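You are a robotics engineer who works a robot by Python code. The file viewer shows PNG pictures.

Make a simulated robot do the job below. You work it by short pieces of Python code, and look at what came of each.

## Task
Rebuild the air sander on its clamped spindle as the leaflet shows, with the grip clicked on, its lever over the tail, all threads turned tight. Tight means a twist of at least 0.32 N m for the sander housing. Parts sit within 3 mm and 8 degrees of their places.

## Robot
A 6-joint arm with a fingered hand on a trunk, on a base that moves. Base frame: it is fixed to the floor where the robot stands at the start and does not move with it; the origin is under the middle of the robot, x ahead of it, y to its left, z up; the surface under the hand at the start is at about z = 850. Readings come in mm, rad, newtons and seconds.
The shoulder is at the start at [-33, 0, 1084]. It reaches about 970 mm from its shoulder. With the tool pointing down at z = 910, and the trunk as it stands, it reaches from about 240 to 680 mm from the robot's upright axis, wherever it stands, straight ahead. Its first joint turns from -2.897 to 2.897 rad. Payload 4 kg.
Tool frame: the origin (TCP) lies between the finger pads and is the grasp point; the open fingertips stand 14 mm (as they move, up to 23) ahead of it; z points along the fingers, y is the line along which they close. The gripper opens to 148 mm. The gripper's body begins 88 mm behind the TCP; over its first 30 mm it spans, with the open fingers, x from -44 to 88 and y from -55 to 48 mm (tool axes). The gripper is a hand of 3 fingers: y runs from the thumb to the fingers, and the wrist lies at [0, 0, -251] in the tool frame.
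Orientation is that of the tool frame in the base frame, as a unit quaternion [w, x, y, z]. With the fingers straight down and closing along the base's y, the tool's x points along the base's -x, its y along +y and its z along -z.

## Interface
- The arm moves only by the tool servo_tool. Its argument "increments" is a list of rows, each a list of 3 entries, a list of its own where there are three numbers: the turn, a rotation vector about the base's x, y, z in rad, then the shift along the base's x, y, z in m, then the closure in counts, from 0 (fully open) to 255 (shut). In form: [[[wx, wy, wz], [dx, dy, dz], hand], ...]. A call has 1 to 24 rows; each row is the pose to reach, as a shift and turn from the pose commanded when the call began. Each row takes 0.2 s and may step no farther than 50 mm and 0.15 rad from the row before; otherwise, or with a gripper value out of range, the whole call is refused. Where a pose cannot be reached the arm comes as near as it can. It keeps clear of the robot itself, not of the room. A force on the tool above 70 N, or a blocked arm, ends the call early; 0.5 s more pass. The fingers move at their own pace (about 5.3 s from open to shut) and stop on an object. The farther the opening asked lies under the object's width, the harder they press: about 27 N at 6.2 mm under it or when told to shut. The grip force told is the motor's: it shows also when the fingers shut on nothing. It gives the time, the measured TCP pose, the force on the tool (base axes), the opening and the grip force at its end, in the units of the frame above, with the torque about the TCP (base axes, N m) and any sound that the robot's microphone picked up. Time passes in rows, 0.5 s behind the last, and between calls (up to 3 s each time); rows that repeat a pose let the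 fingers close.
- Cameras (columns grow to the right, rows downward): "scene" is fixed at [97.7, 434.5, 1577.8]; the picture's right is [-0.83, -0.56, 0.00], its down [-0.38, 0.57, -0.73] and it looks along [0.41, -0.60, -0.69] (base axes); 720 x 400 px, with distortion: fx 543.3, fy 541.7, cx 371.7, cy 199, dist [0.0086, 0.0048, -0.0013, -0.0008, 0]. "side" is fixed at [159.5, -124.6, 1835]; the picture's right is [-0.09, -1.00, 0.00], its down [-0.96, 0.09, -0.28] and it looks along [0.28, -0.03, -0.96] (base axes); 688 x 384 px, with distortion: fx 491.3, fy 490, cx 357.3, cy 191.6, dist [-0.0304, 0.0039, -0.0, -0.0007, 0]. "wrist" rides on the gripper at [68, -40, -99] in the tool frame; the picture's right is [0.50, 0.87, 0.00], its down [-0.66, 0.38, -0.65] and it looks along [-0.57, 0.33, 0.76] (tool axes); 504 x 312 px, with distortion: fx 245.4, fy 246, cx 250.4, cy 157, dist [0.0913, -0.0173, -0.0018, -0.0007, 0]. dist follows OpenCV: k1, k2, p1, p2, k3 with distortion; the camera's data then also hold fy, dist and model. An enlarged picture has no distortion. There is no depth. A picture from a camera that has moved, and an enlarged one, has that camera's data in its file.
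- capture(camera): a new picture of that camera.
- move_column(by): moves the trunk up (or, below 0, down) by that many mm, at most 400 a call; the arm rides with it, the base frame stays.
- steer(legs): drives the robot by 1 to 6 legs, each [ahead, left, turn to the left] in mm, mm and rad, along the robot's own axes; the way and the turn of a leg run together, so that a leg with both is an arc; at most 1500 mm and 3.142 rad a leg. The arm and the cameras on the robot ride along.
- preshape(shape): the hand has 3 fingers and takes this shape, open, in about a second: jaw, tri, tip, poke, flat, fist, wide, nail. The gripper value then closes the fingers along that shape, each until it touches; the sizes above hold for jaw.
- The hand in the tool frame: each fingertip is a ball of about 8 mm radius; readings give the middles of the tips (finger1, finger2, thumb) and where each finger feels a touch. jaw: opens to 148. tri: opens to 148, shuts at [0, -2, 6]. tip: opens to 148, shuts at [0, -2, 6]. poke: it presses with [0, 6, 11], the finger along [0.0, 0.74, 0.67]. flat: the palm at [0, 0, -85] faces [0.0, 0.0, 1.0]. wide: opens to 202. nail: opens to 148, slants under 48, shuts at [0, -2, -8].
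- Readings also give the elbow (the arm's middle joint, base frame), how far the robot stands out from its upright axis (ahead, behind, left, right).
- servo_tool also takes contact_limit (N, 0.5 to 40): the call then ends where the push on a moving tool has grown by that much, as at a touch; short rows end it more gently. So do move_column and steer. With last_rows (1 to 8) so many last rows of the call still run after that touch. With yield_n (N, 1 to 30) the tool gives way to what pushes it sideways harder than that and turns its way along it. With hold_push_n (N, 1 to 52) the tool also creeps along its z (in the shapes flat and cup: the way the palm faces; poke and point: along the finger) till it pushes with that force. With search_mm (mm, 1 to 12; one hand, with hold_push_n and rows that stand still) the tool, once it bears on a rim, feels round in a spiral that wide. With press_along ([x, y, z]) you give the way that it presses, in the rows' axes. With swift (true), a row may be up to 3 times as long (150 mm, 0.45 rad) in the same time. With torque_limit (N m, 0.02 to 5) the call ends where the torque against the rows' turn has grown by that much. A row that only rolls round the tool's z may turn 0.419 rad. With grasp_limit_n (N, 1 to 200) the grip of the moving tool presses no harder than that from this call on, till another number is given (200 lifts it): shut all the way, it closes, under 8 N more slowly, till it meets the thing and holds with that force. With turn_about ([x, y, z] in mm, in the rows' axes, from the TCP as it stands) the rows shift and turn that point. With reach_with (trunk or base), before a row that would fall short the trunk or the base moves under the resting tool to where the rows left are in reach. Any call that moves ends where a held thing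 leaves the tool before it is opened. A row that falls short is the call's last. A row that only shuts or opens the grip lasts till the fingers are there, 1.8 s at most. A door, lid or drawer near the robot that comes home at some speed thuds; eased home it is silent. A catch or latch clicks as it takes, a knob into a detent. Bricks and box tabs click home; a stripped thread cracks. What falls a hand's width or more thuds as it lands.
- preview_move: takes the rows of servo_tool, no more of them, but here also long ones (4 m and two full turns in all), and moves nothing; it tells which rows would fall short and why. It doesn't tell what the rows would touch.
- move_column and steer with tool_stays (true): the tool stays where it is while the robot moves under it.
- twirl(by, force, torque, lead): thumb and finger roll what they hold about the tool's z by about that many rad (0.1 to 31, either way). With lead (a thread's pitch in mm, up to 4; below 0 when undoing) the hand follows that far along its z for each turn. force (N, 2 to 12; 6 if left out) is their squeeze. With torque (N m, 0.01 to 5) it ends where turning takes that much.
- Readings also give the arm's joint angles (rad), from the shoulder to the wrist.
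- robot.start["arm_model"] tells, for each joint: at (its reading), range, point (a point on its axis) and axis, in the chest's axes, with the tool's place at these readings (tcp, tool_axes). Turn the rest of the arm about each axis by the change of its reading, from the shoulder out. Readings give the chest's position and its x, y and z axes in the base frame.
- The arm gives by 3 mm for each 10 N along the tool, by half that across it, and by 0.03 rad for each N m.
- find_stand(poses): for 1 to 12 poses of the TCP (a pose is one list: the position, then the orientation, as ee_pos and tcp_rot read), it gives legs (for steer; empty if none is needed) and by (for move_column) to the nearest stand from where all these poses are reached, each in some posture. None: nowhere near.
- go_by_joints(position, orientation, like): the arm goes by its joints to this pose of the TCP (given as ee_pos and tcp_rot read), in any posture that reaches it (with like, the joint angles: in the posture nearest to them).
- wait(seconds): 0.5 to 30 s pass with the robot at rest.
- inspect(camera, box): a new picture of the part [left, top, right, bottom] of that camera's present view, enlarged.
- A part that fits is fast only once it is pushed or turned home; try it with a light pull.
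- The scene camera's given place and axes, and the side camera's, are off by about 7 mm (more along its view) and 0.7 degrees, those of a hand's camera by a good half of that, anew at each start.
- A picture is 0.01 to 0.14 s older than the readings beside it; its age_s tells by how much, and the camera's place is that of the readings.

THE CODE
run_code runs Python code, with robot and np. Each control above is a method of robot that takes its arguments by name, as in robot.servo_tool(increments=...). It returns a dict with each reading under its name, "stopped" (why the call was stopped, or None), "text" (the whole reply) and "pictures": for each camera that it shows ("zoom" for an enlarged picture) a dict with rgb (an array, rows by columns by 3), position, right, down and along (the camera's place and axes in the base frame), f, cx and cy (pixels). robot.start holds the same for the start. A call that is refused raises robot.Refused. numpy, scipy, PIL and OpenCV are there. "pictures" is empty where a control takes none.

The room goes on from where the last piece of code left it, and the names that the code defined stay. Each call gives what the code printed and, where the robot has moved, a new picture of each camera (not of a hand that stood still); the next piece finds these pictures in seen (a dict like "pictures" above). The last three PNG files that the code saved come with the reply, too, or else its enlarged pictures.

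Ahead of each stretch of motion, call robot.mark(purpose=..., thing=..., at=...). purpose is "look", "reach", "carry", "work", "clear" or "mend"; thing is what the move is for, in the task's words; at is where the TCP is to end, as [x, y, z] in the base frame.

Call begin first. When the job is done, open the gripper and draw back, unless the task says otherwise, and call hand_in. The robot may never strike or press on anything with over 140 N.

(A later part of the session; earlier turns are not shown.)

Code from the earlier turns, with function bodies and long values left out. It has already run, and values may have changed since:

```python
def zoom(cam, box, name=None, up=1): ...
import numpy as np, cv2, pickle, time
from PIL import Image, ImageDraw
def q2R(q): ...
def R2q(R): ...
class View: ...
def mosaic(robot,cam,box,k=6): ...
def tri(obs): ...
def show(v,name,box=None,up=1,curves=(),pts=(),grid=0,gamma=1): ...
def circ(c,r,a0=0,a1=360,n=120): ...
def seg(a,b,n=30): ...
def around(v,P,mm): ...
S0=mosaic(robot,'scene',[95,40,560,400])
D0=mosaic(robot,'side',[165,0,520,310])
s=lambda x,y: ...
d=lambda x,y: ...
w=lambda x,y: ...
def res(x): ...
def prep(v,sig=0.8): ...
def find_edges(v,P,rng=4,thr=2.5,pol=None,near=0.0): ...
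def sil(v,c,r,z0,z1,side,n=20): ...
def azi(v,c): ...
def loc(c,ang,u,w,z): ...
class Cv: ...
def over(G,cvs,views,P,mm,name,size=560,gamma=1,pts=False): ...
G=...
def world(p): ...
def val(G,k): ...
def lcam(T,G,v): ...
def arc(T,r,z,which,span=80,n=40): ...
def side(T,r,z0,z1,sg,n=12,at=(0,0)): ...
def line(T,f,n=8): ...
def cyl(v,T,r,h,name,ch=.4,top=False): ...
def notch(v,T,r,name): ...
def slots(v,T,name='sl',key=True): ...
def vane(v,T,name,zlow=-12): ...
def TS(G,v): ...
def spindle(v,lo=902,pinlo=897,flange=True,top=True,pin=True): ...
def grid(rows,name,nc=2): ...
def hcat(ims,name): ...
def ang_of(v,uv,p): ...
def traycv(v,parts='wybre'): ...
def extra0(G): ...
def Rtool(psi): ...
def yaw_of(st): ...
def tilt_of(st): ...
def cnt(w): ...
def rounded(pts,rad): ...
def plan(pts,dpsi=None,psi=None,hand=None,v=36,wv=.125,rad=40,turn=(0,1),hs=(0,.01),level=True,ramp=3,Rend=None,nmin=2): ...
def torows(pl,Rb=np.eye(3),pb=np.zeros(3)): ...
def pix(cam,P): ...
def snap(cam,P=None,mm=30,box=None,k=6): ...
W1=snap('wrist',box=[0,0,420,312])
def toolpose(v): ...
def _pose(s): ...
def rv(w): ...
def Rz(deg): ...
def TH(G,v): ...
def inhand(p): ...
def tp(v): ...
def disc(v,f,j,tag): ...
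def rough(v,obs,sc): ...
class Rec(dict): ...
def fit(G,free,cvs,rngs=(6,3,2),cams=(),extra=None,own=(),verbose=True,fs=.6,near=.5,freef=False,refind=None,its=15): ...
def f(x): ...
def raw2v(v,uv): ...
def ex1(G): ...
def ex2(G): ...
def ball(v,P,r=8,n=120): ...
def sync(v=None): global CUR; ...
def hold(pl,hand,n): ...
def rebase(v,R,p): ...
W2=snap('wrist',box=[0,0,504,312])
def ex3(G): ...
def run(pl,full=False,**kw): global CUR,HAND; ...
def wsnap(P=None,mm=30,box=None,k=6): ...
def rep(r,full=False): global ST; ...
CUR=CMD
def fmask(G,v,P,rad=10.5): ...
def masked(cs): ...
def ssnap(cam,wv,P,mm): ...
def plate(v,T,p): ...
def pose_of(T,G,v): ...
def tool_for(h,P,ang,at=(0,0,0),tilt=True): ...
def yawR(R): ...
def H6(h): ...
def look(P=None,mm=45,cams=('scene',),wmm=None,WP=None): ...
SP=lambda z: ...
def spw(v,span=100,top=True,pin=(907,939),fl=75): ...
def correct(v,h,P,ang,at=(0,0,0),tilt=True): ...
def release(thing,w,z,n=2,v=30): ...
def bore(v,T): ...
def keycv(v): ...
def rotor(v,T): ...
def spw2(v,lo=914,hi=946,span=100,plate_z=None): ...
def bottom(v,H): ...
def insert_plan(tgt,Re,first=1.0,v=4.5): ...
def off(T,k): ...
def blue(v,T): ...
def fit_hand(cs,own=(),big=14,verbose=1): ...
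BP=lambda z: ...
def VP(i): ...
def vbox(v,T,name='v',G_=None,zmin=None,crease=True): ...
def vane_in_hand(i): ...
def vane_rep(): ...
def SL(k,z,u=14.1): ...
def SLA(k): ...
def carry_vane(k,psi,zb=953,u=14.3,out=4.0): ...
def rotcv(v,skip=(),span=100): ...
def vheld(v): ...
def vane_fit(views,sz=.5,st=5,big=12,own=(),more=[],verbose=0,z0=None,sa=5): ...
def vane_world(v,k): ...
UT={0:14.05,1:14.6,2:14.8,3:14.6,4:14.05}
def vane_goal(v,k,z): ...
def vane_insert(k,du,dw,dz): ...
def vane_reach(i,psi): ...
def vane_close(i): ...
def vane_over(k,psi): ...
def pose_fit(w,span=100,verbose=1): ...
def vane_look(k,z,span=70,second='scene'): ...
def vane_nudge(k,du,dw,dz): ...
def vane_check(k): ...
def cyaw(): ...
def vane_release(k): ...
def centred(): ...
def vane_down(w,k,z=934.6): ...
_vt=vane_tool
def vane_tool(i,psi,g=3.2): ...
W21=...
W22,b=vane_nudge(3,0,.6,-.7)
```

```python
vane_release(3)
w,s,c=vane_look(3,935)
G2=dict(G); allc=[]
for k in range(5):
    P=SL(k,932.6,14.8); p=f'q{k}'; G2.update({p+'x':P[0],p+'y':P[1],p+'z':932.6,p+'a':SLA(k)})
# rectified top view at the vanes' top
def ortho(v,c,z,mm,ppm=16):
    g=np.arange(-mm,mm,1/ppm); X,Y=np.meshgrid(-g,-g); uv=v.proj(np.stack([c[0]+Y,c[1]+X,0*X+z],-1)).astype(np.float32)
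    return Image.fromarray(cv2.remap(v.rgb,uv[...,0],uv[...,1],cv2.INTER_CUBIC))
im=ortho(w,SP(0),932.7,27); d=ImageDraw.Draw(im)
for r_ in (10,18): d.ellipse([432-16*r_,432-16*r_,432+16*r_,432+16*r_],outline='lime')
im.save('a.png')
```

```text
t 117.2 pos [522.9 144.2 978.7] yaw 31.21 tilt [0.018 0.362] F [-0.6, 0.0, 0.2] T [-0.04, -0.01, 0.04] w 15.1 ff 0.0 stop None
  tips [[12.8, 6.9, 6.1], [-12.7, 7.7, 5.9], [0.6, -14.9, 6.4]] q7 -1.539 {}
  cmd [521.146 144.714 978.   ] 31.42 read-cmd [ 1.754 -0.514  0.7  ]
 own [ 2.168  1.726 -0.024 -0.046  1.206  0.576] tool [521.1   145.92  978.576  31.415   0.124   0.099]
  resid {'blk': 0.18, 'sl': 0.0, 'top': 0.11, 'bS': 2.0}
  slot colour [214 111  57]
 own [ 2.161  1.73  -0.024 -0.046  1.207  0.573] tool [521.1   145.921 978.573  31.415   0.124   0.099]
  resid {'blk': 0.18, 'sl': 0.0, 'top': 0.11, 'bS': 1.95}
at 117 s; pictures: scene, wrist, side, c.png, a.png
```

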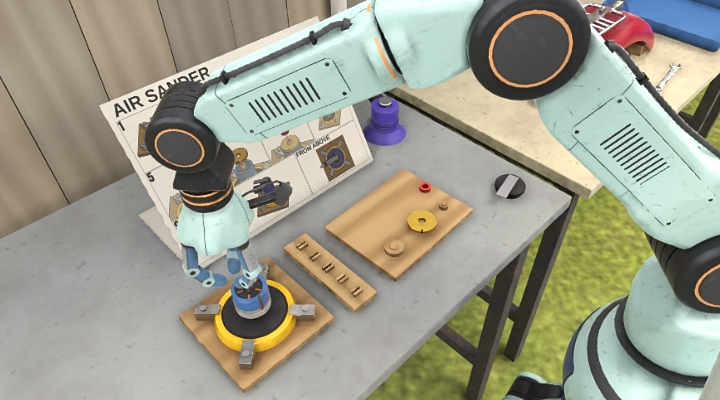

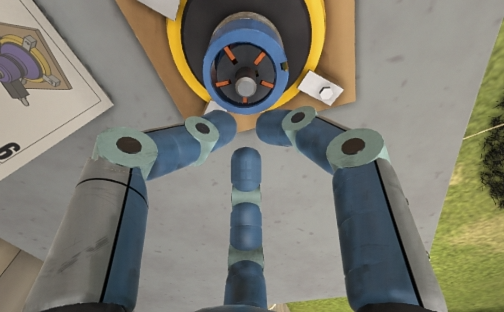

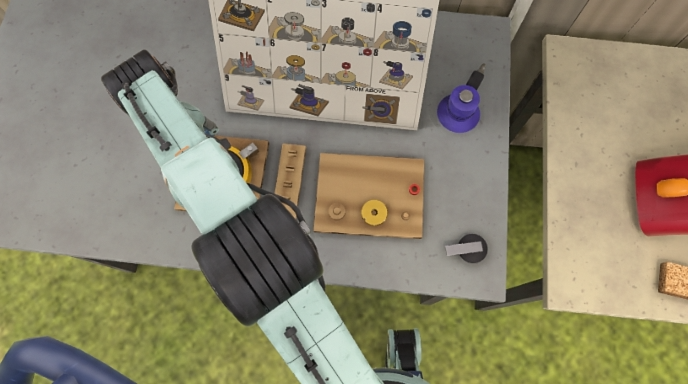

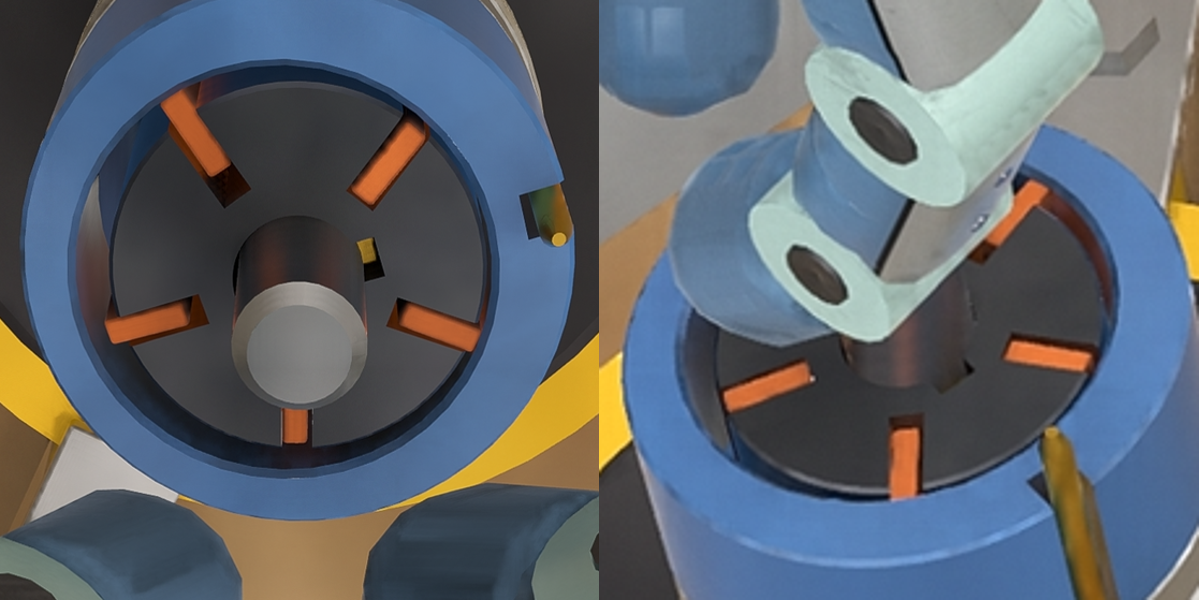

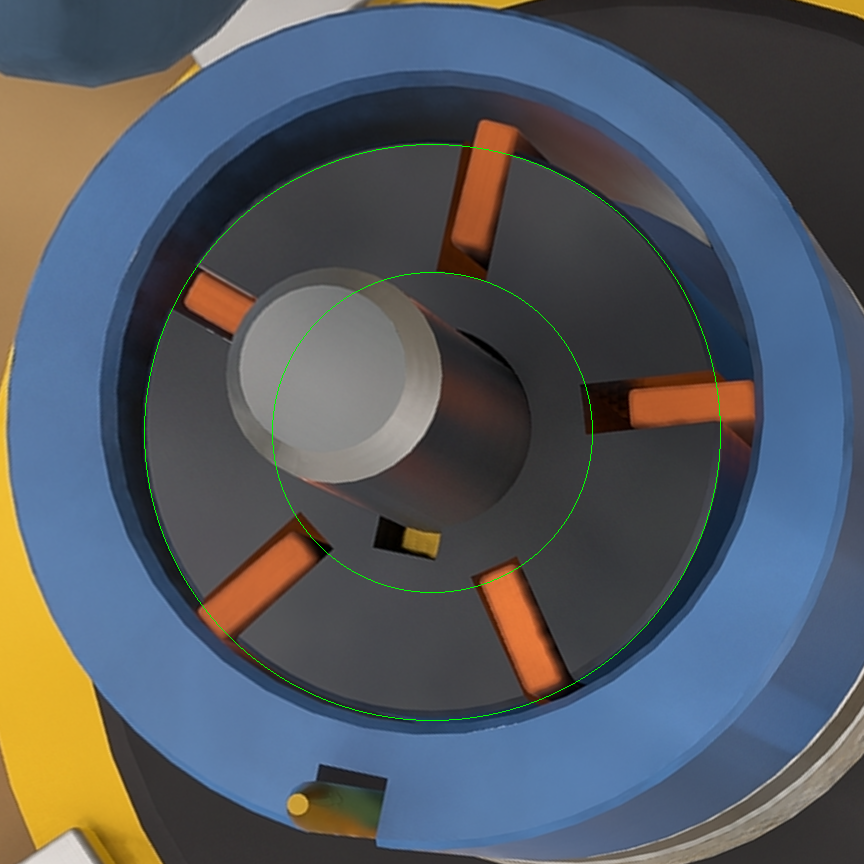

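```python
CUR=(CUR[0],CUR[1]+[.3,.9,.2])
tgt=[G['yx'],G['yy'],879.9]
robot.mark(purpose='reach',thing='yellow upper end plate',at=tgt)
pl=plan([[tgt[0],tgt[1],985],tgt],dpsi=-88.5-cyaw(),hand=cnt(63),v=32,wv=.145,rad=50,turn=(0,.88),ramp=4); print(len(pl))
run(pl)
W30,S30=look([G['yx'],G['yy'],873],42)
G.update(yH=6.5,yh=7.2,yi=6.6)
C30=masked(plate(W30,world('y'),'y')); G2=dict(G); g0=dict(G)
ex=lambda G:[(G[k]-g0[k])/s for k,s in (('yz',.3),('ya',1))]
fit(G2,['yx','yy','yz','ya'],C30,rngs=(12,6),verbose=0,fs=1,extra=ex);fit(G2,['yx','yy','yz','ya','yh','yH','yi'],C30,rngs=(8,5,3),verbose=2,fs=1,extra=ex)
SR=snap('scene',SP(925),45); DR=snap('side',SP(925),45)
grid([over(G2,C30,[W30,S30],[G['yx'],G['yy'],875],40,None,size=600),over(G,[],[SR,DR],SP(934),28,None,size=600)],'a.png',1)
```

```text
20
t 121.5 pos [ 397.4 -178.9  879.8] yaw -88.38 tilt [ 0.247 -0.24 ] F [0.9, -0.6, -0.2] T [-0.04, 0.03, 0.04] w 64.1 ff 0.1 stop None
  tips [[35.5, 18.7, 6.0], [-33.8, 20.3, 6.5], [-1.1, -39.6, 5.9]] q7 -0.131 {}
  cmd [ 396.238 -179.469  879.9  ] -88.50 read-cmd [ 1.162  0.569 -0.1  ]
yx=396.18(0.04) yy=-179.47(0.07) yz=876.46(0.11) ya=120.78(0.10) yh=7.41(0.05) yH=5.34(0.13) yi=7.14(0.07)
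yF/wr:4:-0.8/0.9 yN/wr:35:-0.2/0.9 yS/wr:3:-0.0/0.2 yS/wr:3:0.2/0.2 yn/wr:3:-0.5/0.5 yn/wr:3:0.6/0.6 bore/wr:16:-0.0/0.8 boreB/wr:20:-0.0/0.8
at 122 s; pictures: scene, wrist, side, a.png
```

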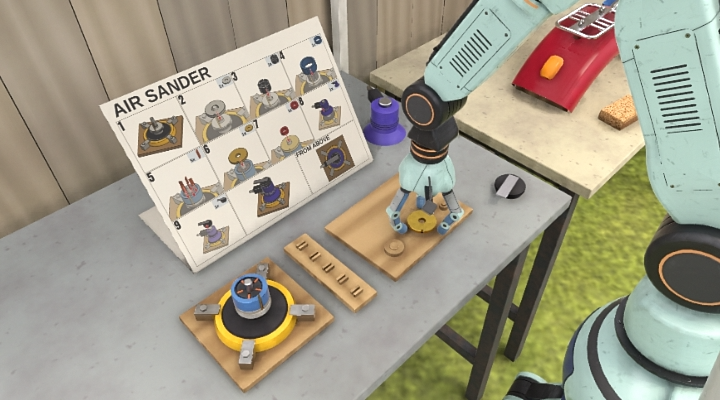

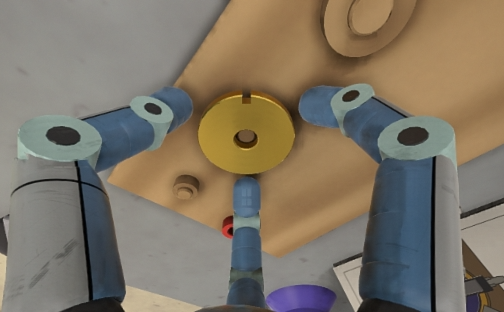

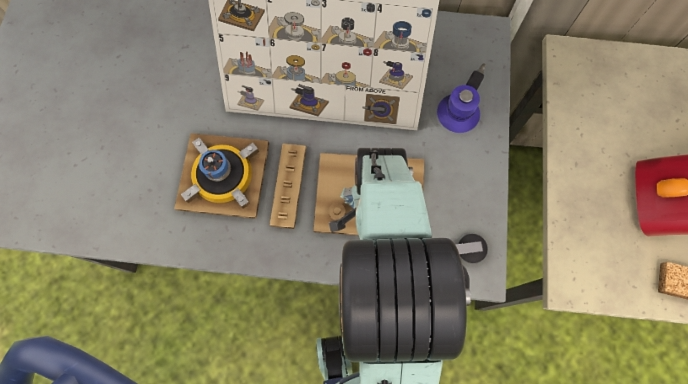

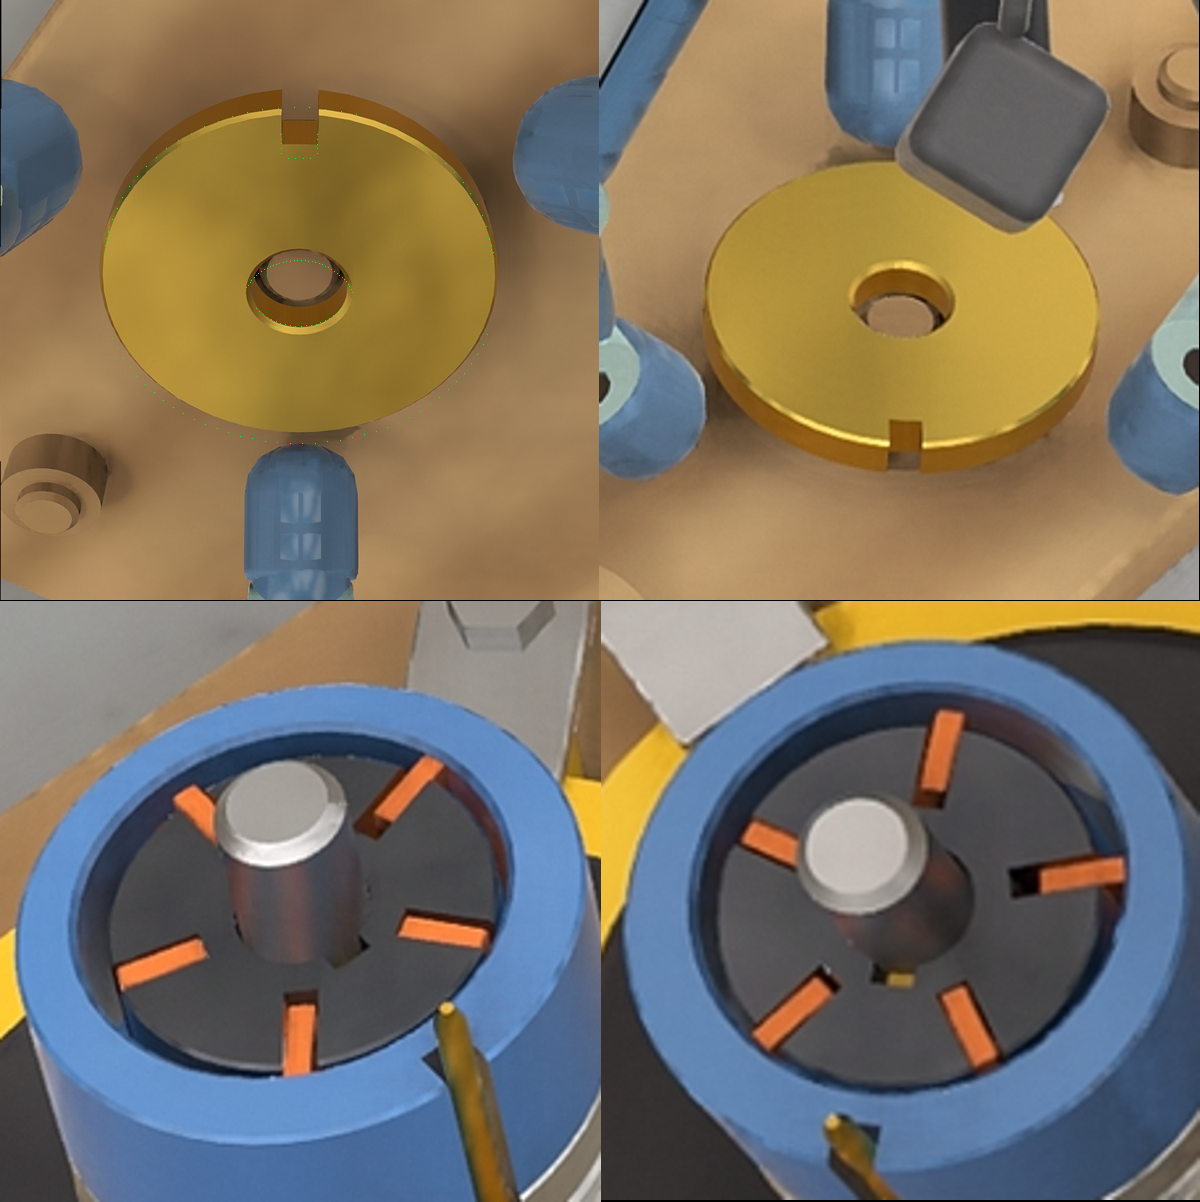

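```python
Cy=plate(S0,world('y'),'y')+plate(D0,world('y'),'y')+notch(W2,world('y'),'PR','y')+cyl(W2,world('y'),'PR','yH','y',ch=.55)[:1]+cyl(W1,world('y'),'PR','yH','y',ch=.55)[:1]
fit(G,['yx','yy','yz','ya','yH'],Cy,rngs=(4,3,2),verbose=2)
G2=dict(G); g0=dict(G); P=loc([G['yx'],G['yy']],121.5,2.2,0,0); G2['yx'],G2['yy']=P[:2]
fit(G2,['yx','yy','yz','ya','yh','yH','yi'],C30,rngs=(8,5,3),verbose=2,fs=1,extra=ex)
a=over(G2,C30,[W30],[G['yx'],G['yy'],875],40,None,size=600)
G3=dict(G); allc=[]
for k,u in enumerate([13.9,16.2,15.6,14,14.4]):
    P=SL(k,932.7,u); p=f'q{k}'; G3.update({p+'x':P[0],p+'y':P[1],p+'z':932.7,p+'a':SLA(k)})
    cs=[]
    for v in (SR,DR):
        for s_ in (1,-1):
            cs+=[Cv(v,line(world(p),lambda G,s=s_:([-3,s*G['vt'],0],[3,s*G['vt'],0]),8)),Cv(v,line(world(p),lambda G,s=s_:([s*G['vw'],-.5,0],[s*G['vw'],.5,0]),3))]
    fit(G3,[p+c for c in 'xyz'],cs,rngs=(3,2),verbose=0); allc+=cs
    print(k,(np.array([G3[p+c] for c in 'xyz'])-[G['Rx'],G['Ry'],0])@Rz(SLA(k)))
hcat([a,over(G3,allc,[SR,DR],SP(934),24,None,size=600)],'a.png')
```

```text
yx=396.05(0.03) yy=-179.36(0.02) yz=876.02(0.08) ya=121.20(0.20) yH=6.66(0.12)
yF/sc:40:0.0/0.4 yN/sc:40:0.1/0.3 yS/sc:3:1.2/1.2 yS/sc:3:-0.5/0.5 yn/sc:5:-0.3/0.3 yn/sc:5:-0.1/0.1 ynb/sc:4:-0.8/0.8 yF/si:40:1.1/1.1 yN/si:38:-0.3/0.6 yS/si:3:-0.7/0.7 yS/si:3:1.3/1.3 yn/si:5:0.2/0.2 yn/si:5:0.3/0.3 ynb/si:4:0.0/0.0 ynb/wr:4:0.2/0.2 yF/wr:8:-1.5/1.5 yF/wr:19:-0.1/0.3
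yx=395.37(0.03) yy=-178.10(0.05) yz=875.60(0.06) ya=120.79(0.07) yh=7.05(0.03) yH=6.10(0.09) yi=5.18(0.06)
yF/wr:40:-0.0/0.3 yN/wr:38:-0.0/0.2 yS/wr:3:0.3/0.4 yS/wr:3:-0.1/0.1 yn/wr:5:0.2/0.2 yn/wr:5:-0.3/0.5 ynb/wr:4:1.6/1.6 bore/wr:40:0.0/0.2 boreB/wr:19:-0.1/0.9
0 [ 13.591  -0.024 932.762]
1 [ 16.282  -0.115 932.827]
2 [ 15.816   0.025 932.594]
3 [ 13.739  -0.351 932.564]
4 [ 14.419  -0.362 932.412]
at 122 s; pictures: a.png
```

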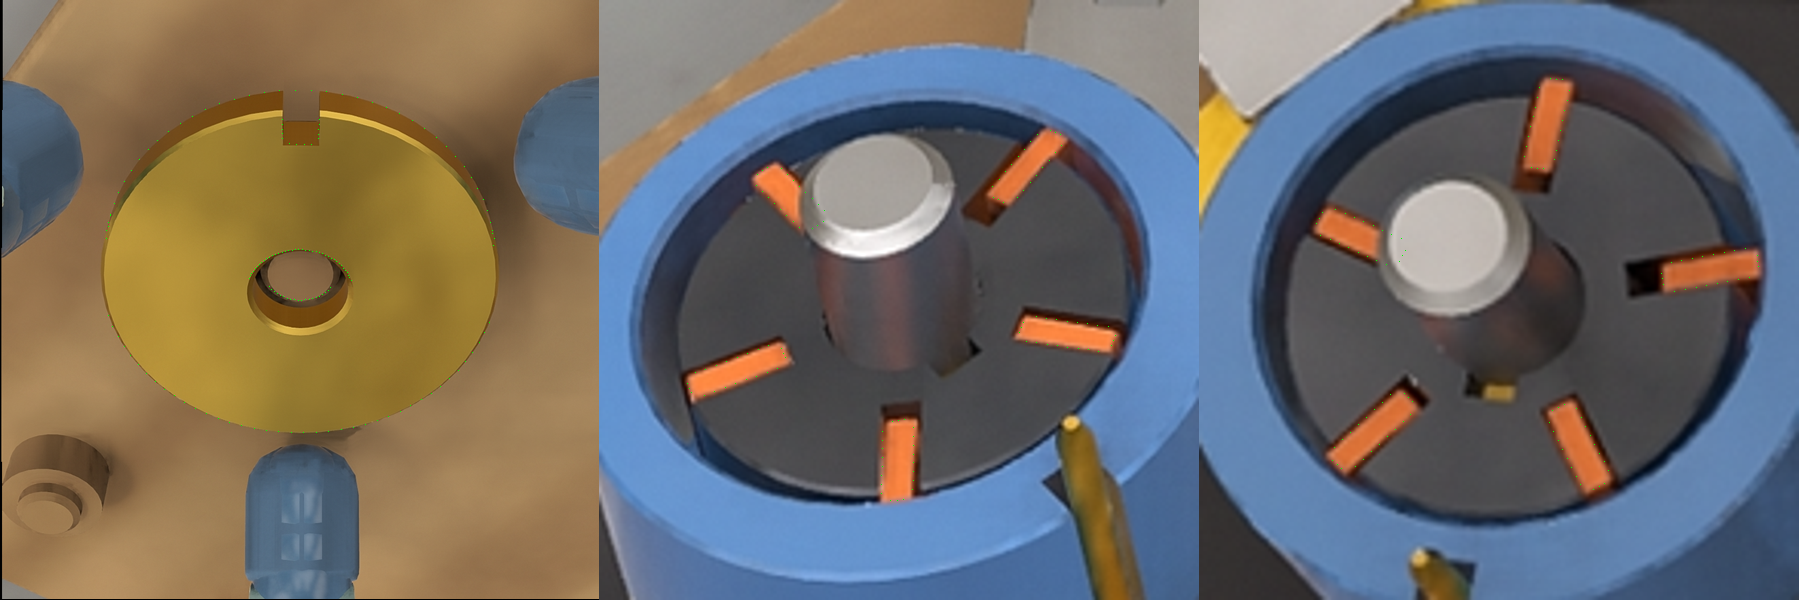

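```python
G.update(yh=7.05,yH=6.1,yi=6.4)
tgt=CUR[1]+[-.7,.7,-.3]
robot.mark(purpose='reach',thing='yellow upper end plate',at=tgt.tolist())
run(hold(plan([tgt],hand=cnt(57),nmin=1,ramp=1),255,2),grasp_limit_n=16)
W31,S31=look([G['yx'],G['yy'],875],42)
G.update(hx=0,hy=0,hz=-2.3,ha=-150.6,htx=0,hty=0)
def ypl(v,T): return [c for c in plate(v,T,'y') if c.name!='boreB']
C31=masked(ypl(W31,inhand('h')))
fit_hand([c for c in C31 if c.name in('yF','bore','yn','ynb')],verbose=0,big=16); fit_hand(C31,verbose=2,big=8)
over(G,C31,[W31,S31],[G['yx'],G['yy'],875],36,'b.png',size=700)
```

```text
t 123.2 pos [ 395.3 -179.5  879.6] yaw -88.38 tilt [ 0.244 -0.078] F [0.0, 0.4, 0.0] T [-0.03, -0.01, 0.02] w 47.7 ff 15.5 stop None
  tips [[24.9, 15.7, 4.5], [-26.8, 15.5, 6.7], [-0.5, -31.3, 6.4]] q7 -0.129 {'mean force': [-0.18, 0.76, 0.43], 'touch': [[21.8, 12.8, 4.6], [-22.8, 13.5, 6.3], [-1.0, -25.5, 6.1]]}
  cmd [ 395.538 -178.769  879.6  ] -88.50 read-cmd [-0.238 -0.731  0.   ]
hx=-0.01(0.07) hy=-0.51(0.04) hz=-2.86(0.12) ha=-151.54(0.08) htx=0.29(0.13) hty=0.12(0.15)
yF/wr:29:0.2/0.4 yN/wr:19:-0.3/0.3 yn/wr:5:-0.3/0.5 yn/wr:5:0.0/0.0 ynb/wr:4:1.8/1.8 bore/wr:40:0.1/0.1
at 123 s; pictures: scene, wrist, side, b.png
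```

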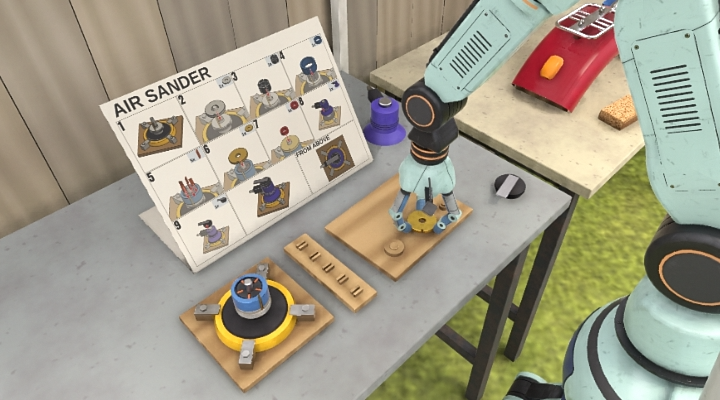

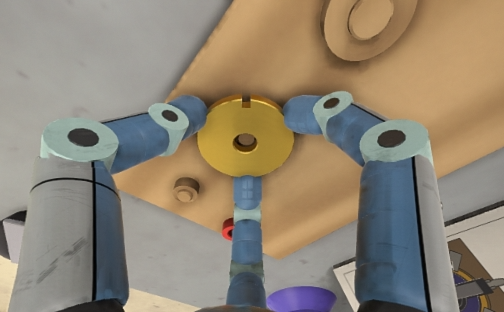

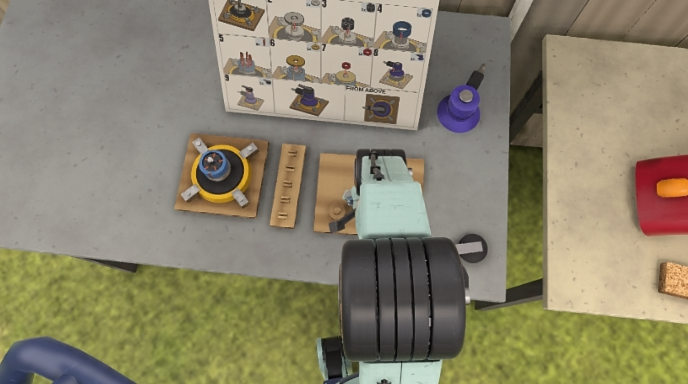

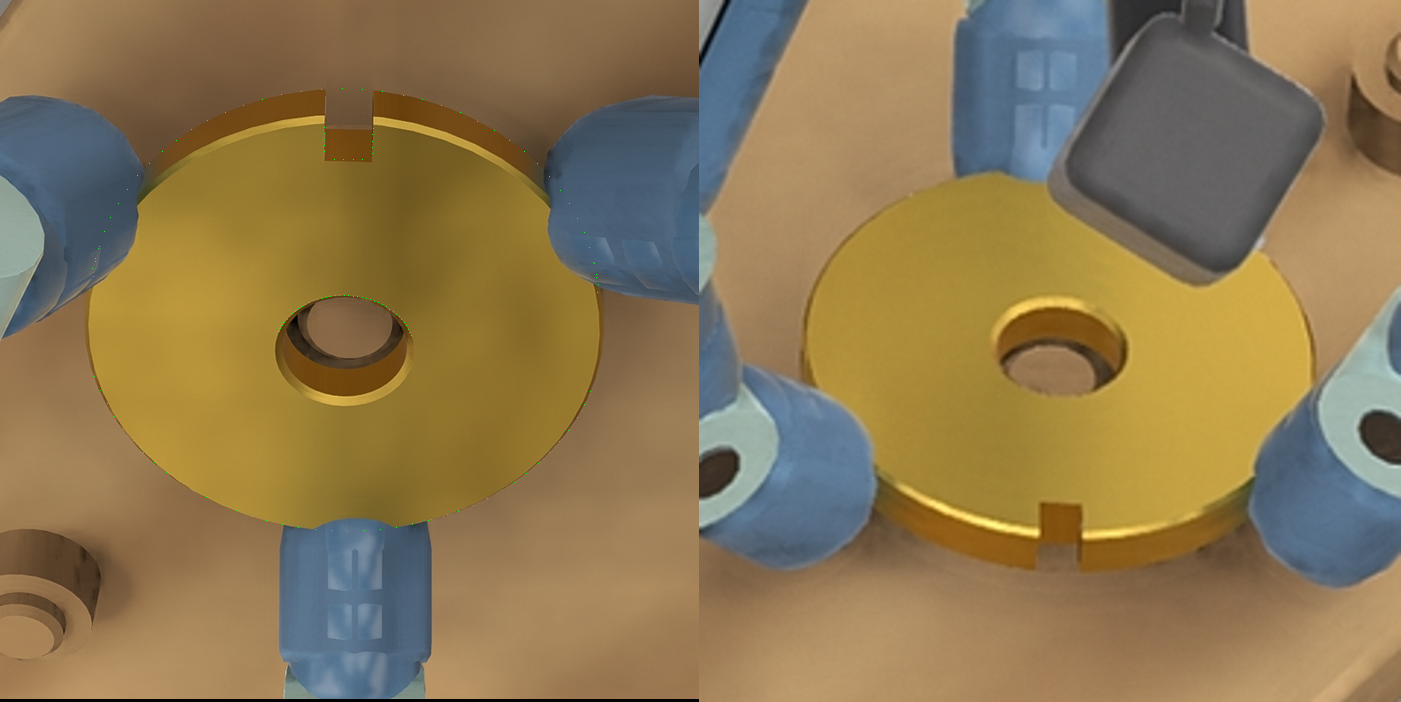

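```python
Re,tgt=tool_for('h',SP(952+6.1),G['pa'],tilt=False); print(tgt,yawR(Re))
pl=plan([[*CUR[1][:2],990],[tgt[0],tgt[1],1000],tgt],psi=yawR(Re),Rend=Re,v=30,rad=55,turn=(.06,.85),ramp=4)
robot.mark(purpose='carry',thing='yellow upper end plate',at=tgt.tolist())
run(pl)
W32,S32=look([SP(958),SP(880)],58)
C32=masked(ypl(W32,inhand('h'))); C32s=spw(W32,pin=(913,939),fl=0,top=False)
W32.sig=np.array([.002]*3+[1,1,.4])
fit_hand(C32,verbose=2,big=8); fit(G,[],C32s,rngs=(10,5,3),own=[W32],fs=1,verbose=2)
print(pose_of(inhand('h'),G,W32)-np.r_[SP(0),0,0,0])
cs=masked(ypl(S32,inhand('h')))
over(G,C32+C32s+cs,[W32,S32],SP(945),45,'a.png',size=800)
```

```text
[512.48  129.194 960.958] -39.912202286264325
t 127.4 pos [513.2 129.4 961.9] yaw -40.24 tilt [-0.068  0.147] F [0.2, -0.5, -0.8] T [0.03, 0.03, 0.01] w 47.7 ff 15.6 stop None
  tips [[26.5, 16.2, 5.4], [-26.2, 14.2, 5.5], [-0.5, -31.3, 6.4]] q7 -0.305 {'touch': [[20.3, 13.6, 4.5], [-23.3, 13.0, 6.2], [-1.0, -27.1, 6.3]]}
  cmd [512.48  129.194 960.958] -39.91 read-cmd [0.72  0.206 0.942]
hx=-0.09(0.08) hy=-0.71(0.04) hz=-2.27(0.12) ha=-152.56(0.08) htx=-0.22(0.12) hty=0.66(0.15)
yF/wr:29:0.2/0.3 yN/wr:18:-0.6/0.6 yn/wr:5:-0.1/0.1 yn/wr:5:0.1/0.1 ynb/wr:4:0.5/0.5 bore/wr:40:0.1/0.5
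 own [-1.389  0.772 -0.818  0.315 -0.402  0.129] tool [512.794 128.793 961.087 -39.959  -0.08    0.044]
blk/wr:73:0.1/0.3 pin/wr:7:-1.6/1.6 pin/wr:14:0.3/0.4
[  0.127  -0.508 958.819 167.479   0.173   0.689]
at 127 s; pictures: scene, wrist, side, a.png
```

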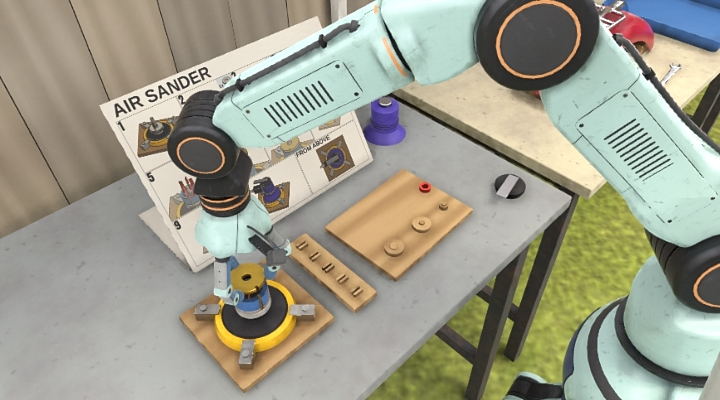

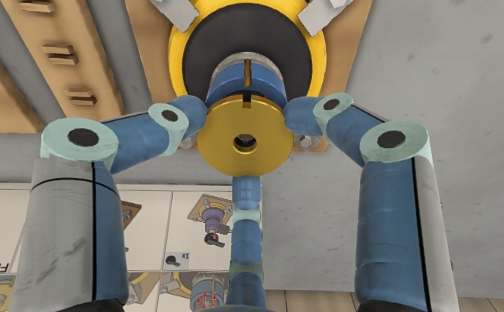

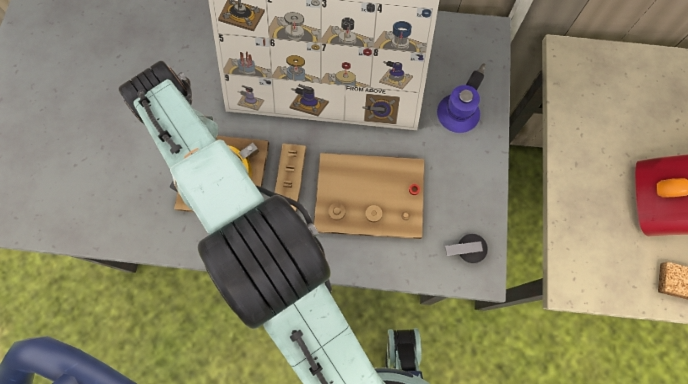

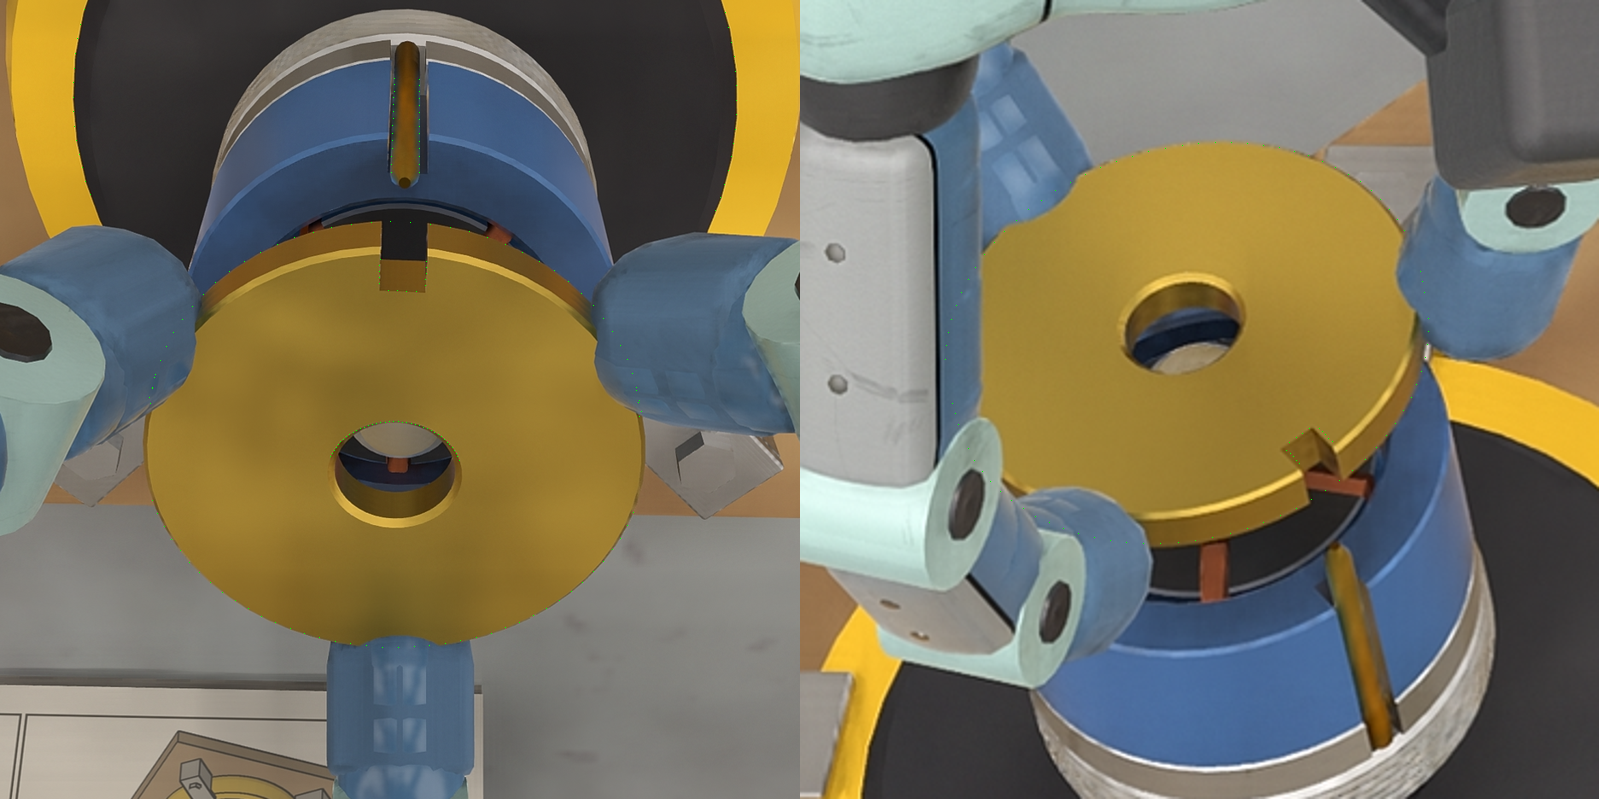

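```python
W32.own[3:]*=.6; G['htx']*=.6; G['hty']*=.6
Re,tgt=correct(W32,'h',SP(934.2+6.1),G['pa']); print(tgt,CUR[1])
robot.mark(purpose='carry',thing='yellow upper end plate',at=tgt.tolist())
run(insert_plan(tgt,Re,v=3.5),contact_limit=5)
W33,S33=look([SP(940),SP(880)],58)
C33=masked(ypl(W33,inhand('h'))+ypl(S33,inhand('h'))); C33s=spw(W33,fl=0,span=70,pin=(913,932))
W33.sig=W32.sig
fit_hand(C33+C33s,own=[W33],big=8); print(pose_of(inhand('h'),G,W33))
over(G,C33+C33s,[W33,S33],SP(935),42,'a.png',size=700)
```

```text
[512.452 129.554 942.494] [512.48  129.194 960.958]
t 128.9 pos [513.  129.1 943.1] yaw -39.15 tilt [ 0.247 -0.331] F [-0.7, -0.5, -0.1] T [-0.01, -0.02, 0.01] w 47.7 ff 15.9 stop None
  tips [[25.8, 15.0, 5.6], [-26.5, 15.1, 5.3], [-0.5, -31.3, 6.4]] q7 -0.321 {'touch': [[22.3, 13.2, 6.5], [-22.9, 13.8, 5.9], [-1.5, -27.1, 5.8]]}
  cmd [512.452 129.554 942.494] -38.84 read-cmd [ 0.548 -0.454  0.606]
hx=0.23(0.06) hy=-0.50(0.03) hz=-3.02(0.09) ha=-151.95(0.08) htx=0.09(0.11) hty=-0.14(0.11)
 own [ 4.39   2.212 -3.606 -0.113 -0.435  0.575] tool [512.339 129.119 943.069 -39.05    0.186  -0.308]
[512.22  128.592 940.043 169.004   0.163  -0.473]
at 129 s; pictures: scene, wrist, side, a.png
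```

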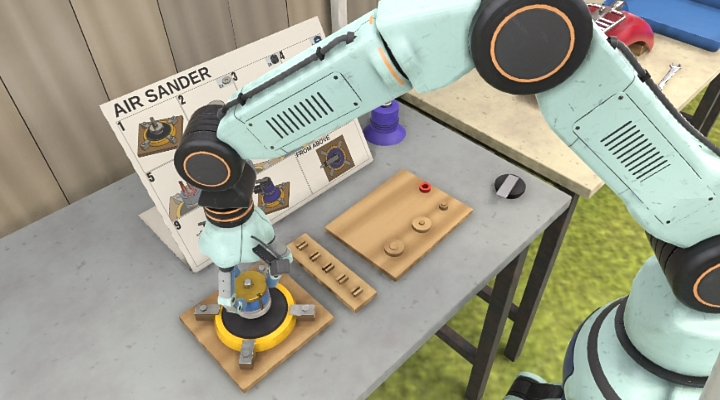

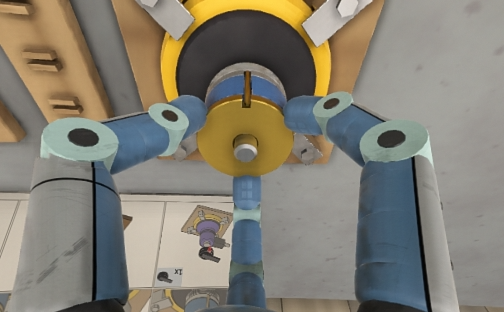

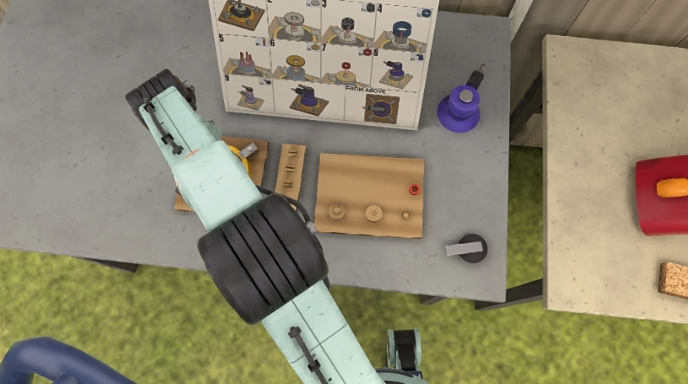

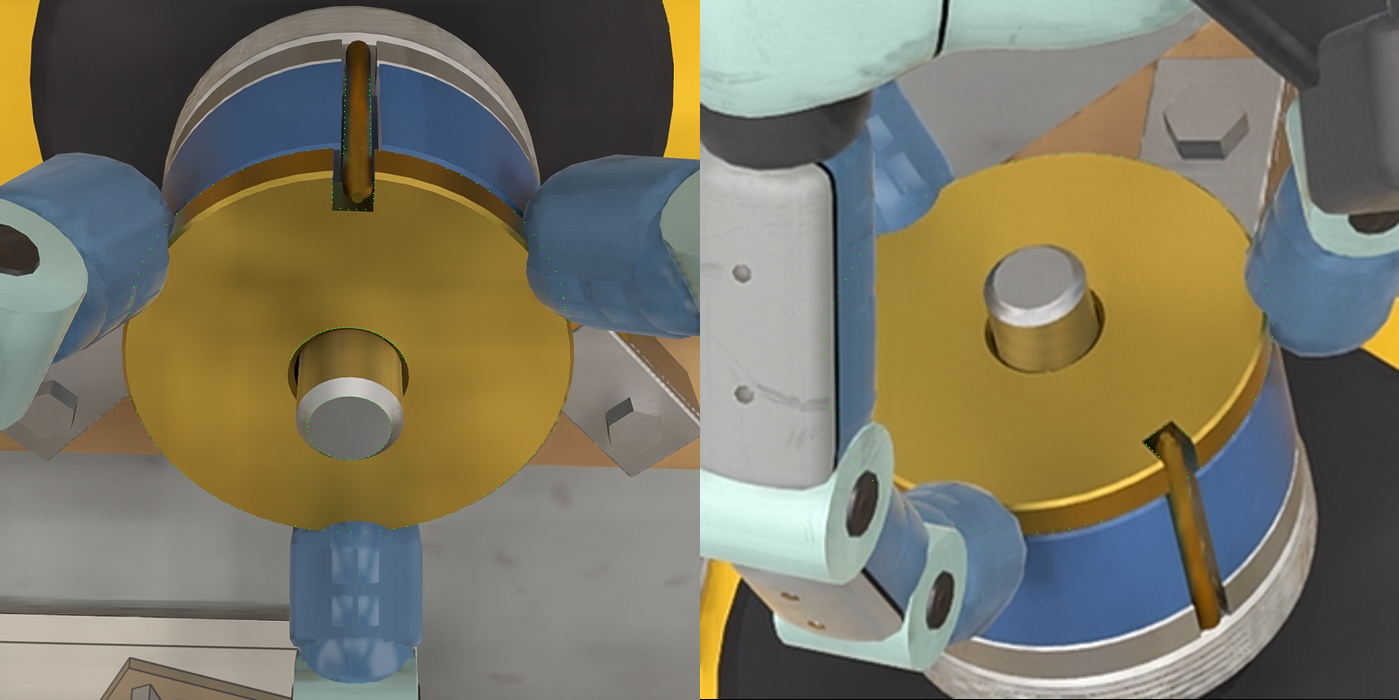

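```python
robot.mark(purpose='clear',thing='yellow upper end plate',at=[*CUR[1][:2].tolist(),980])
rep(robot.preshape(shape='nail')); HAND=0
tgt=[G['ex']-.5,G['ey']+.6,892]
robot.mark(purpose='reach',thing='red ring',at=tgt)
pl=plan([[*CUR[1][:2],1000],[tgt[0],tgt[1],985],tgt],dpsi=-40-cyaw(),hand=cnt(33),v=31,rad=45,ramp=3.5); print(len(pl))
run(pl)
EP=np.array([G['ex'],G['ey'],866])
W34,S34=look(EP+[0,0,10],42)
def ring(v,T): return cyl(v,T,'er','eH','e')+[Cv(v,arc(T,'eh',0,'near',70),name='bore',thr=1.5)]
G['eh']=6.8
C34=masked(ring(W34,world('e')))
SR=snap('scene',SP(925),45); G.update(Yx=G['sx'],Yy=G['sy'],Yz=940,Ya=168.8); fit(G,['Yz','Ya'],ypl(SR,world('Y')),rngs=(3,2))
hcat([over(G,C34,[W34,S34],EP+[0,0,10],42,None,size=650),over(G,[],[SR],SP(930),36,None,size=500)],'a.png')
```

```text
t 129.8 pos [513.1 129.  942.8] yaw -39.15 tilt [ 0.247 -0.331] F [-0.3, 0.0, -0.3] T [-0.01, -0.03, -0.03] w 139.2 ff 0.0 stop None
  tips [[68.7, 40.2, 7.4], [-68.7, 40.0, 6.8], [0.1, -80.6, 7.4]] q7 -0.321 {}
21
t 134.5 pos [ 438.5 -266.5  892.4] yaw -40.13 tilt [0.186 0.176] F [-0.6, 0.0, 0.8] T [0.03, 0.02, -0.01] w 32.8 ff 0.1 stop None
  tips [[21.3, 12.0, -8.2], [-21.2, 12.0, -7.9], [-0.4, -25.5, -8.3]] q7 -1.196 {}
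  cmd [ 438.198 -266.681  892.   ] -40.00 read-cmd [0.302 0.181 0.4  ]
Yz=939.93(0.07) Ya=169.58(0.20)
at 134 s; pictures: scene, wrist, side, a.png
```

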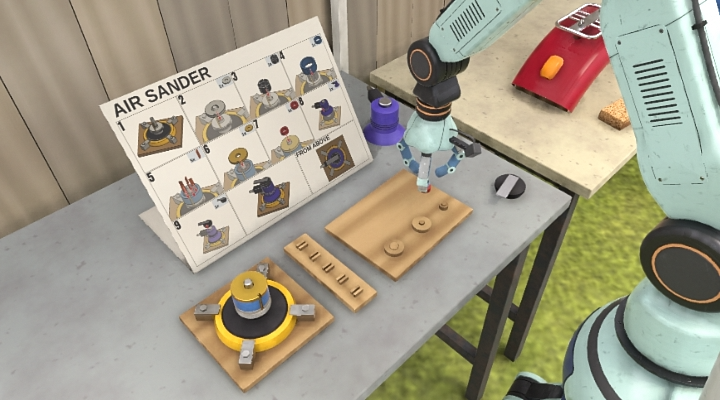

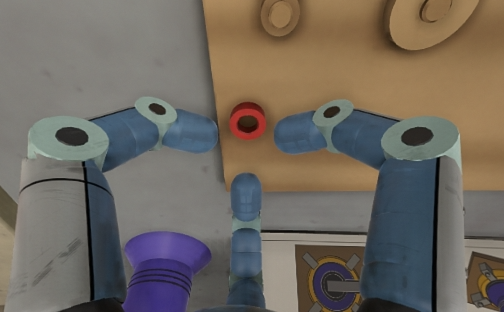

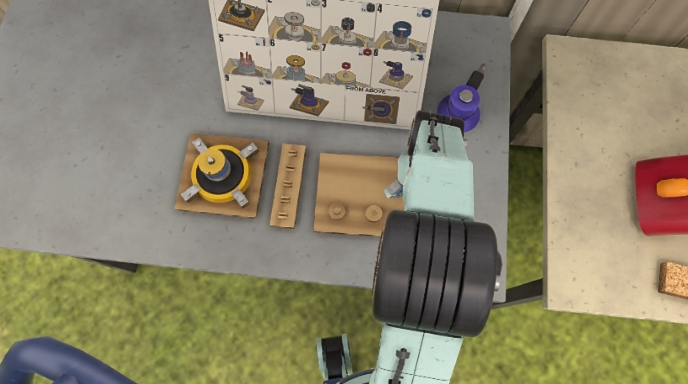

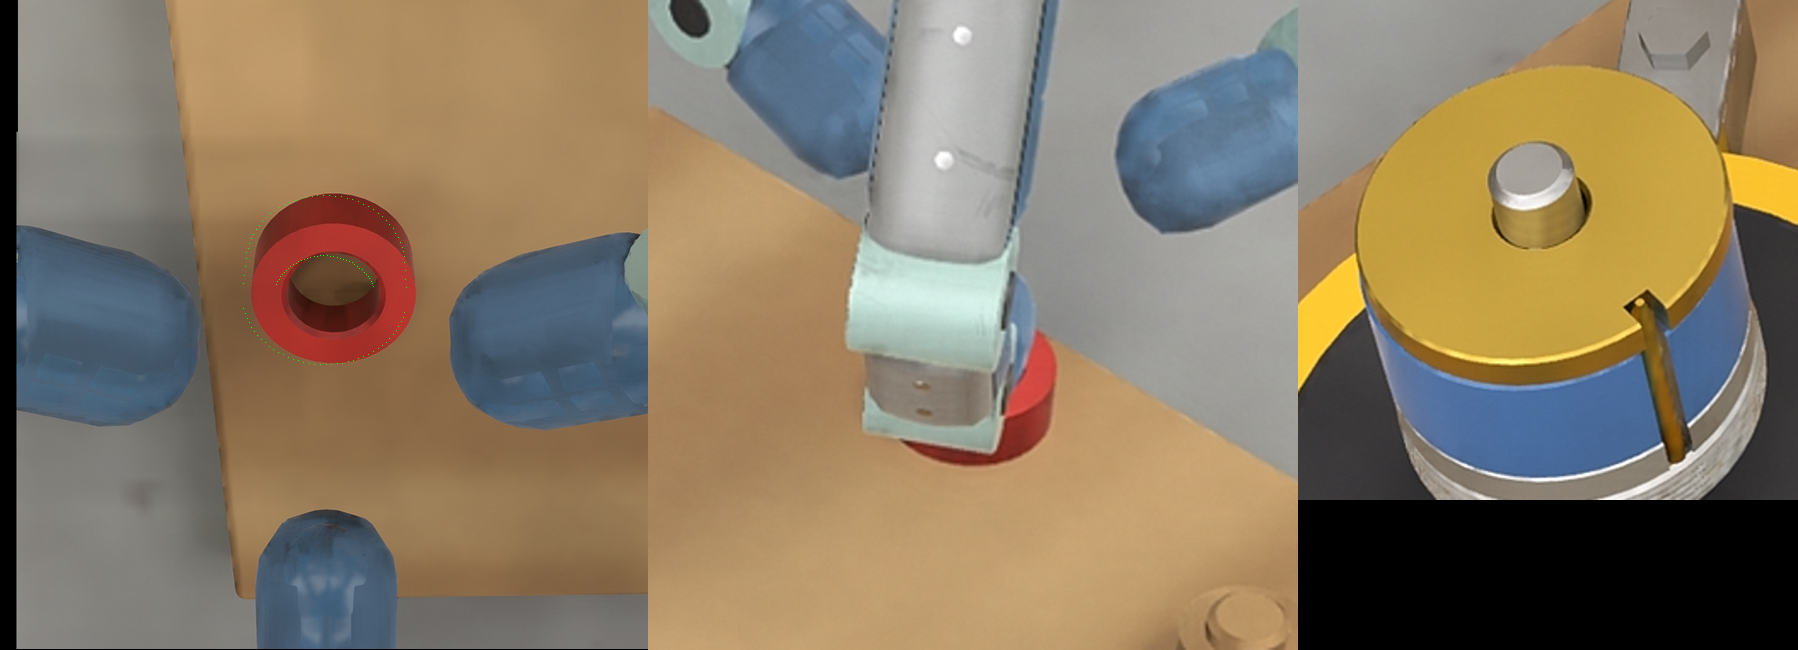

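```python
G2=dict(G); g0=dict(G)
fit(G2,['ex','ey','ez','eh','eH'],C34,rngs=(12,6,3),fs=1,extra=lambda G:[(G['ez']-g0['ez'])/.2],verbose=2)
G['eh']=G2['eh']; G['eH']=G2['eH']
d=np.array([G2['ex'],G2['ey']])-CUR[1][:2]; print(d)
d[1]-=.4
tgt=np.r_[CUR[1][:2]+d,858.0]
robot.mark(purpose='reach',thing='red ring',at=[*tgt[:2].tolist(),860.5])
zs=[887,882,877,872,868,865,863.5,862.3,861.3,860.5,859.8,859.1,858.4,857.7]
cmd0=CUR
pl=[(np.eye(3),np.r_[d*min(1,(i+1)/3),z-CUR[1][2]],cnt(28)) for i,z in enumerate(zs)]
r=run(pl,contact_limit=2)
W35,S35=look(EP,32)
over(G,[],[W35,S35],EP,32,'a.png',size=650)
```

```text
ex=438.62(0.11) ey=-266.07(0.03) ez=870.17(0.15) eh=7.14(0.03) eH=8.75(0.10)
eF/wr:40:-0.1/0.1 eN/wr:40:0.0/0.1 eS/wr:4:-0.2/0.2 eS/wr:4:0.4/0.4 bore/wr:40:-0.1/0.4
[0.423 0.606]
t 137.1 pos [ 439.  -266.8  861. ] yaw -39.99 tilt [0.078 0.215] F [0.3, -0.6, 0.1] T [0.0, 0.0, 0.04] w 27.5 ff 0.0 stop stopped in row 11: the force on the tool changed by as much as was asked; the commanded pose now lies on the row's line, as far along as the tool got
  tips [[19.1, 10.4, -8.2], [-19.0, 11.0, -7.8], [0.1, -21.8, -7.4]] q7 -1.201 {'touch': [None, None, [-0.2, -22.4, 0.1]], 'stopped in row 11': "the force on the tool changed by as much as was asked; the commanded pose now lies on the row's line, as far along as the tool got"}
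  (CUR from reading)
  cmd [ 439.  -266.8  861. ] -39.99 read-cmd [0. 0. 0.]
at 137 s; pictures: scene, wrist, side, a.png
```

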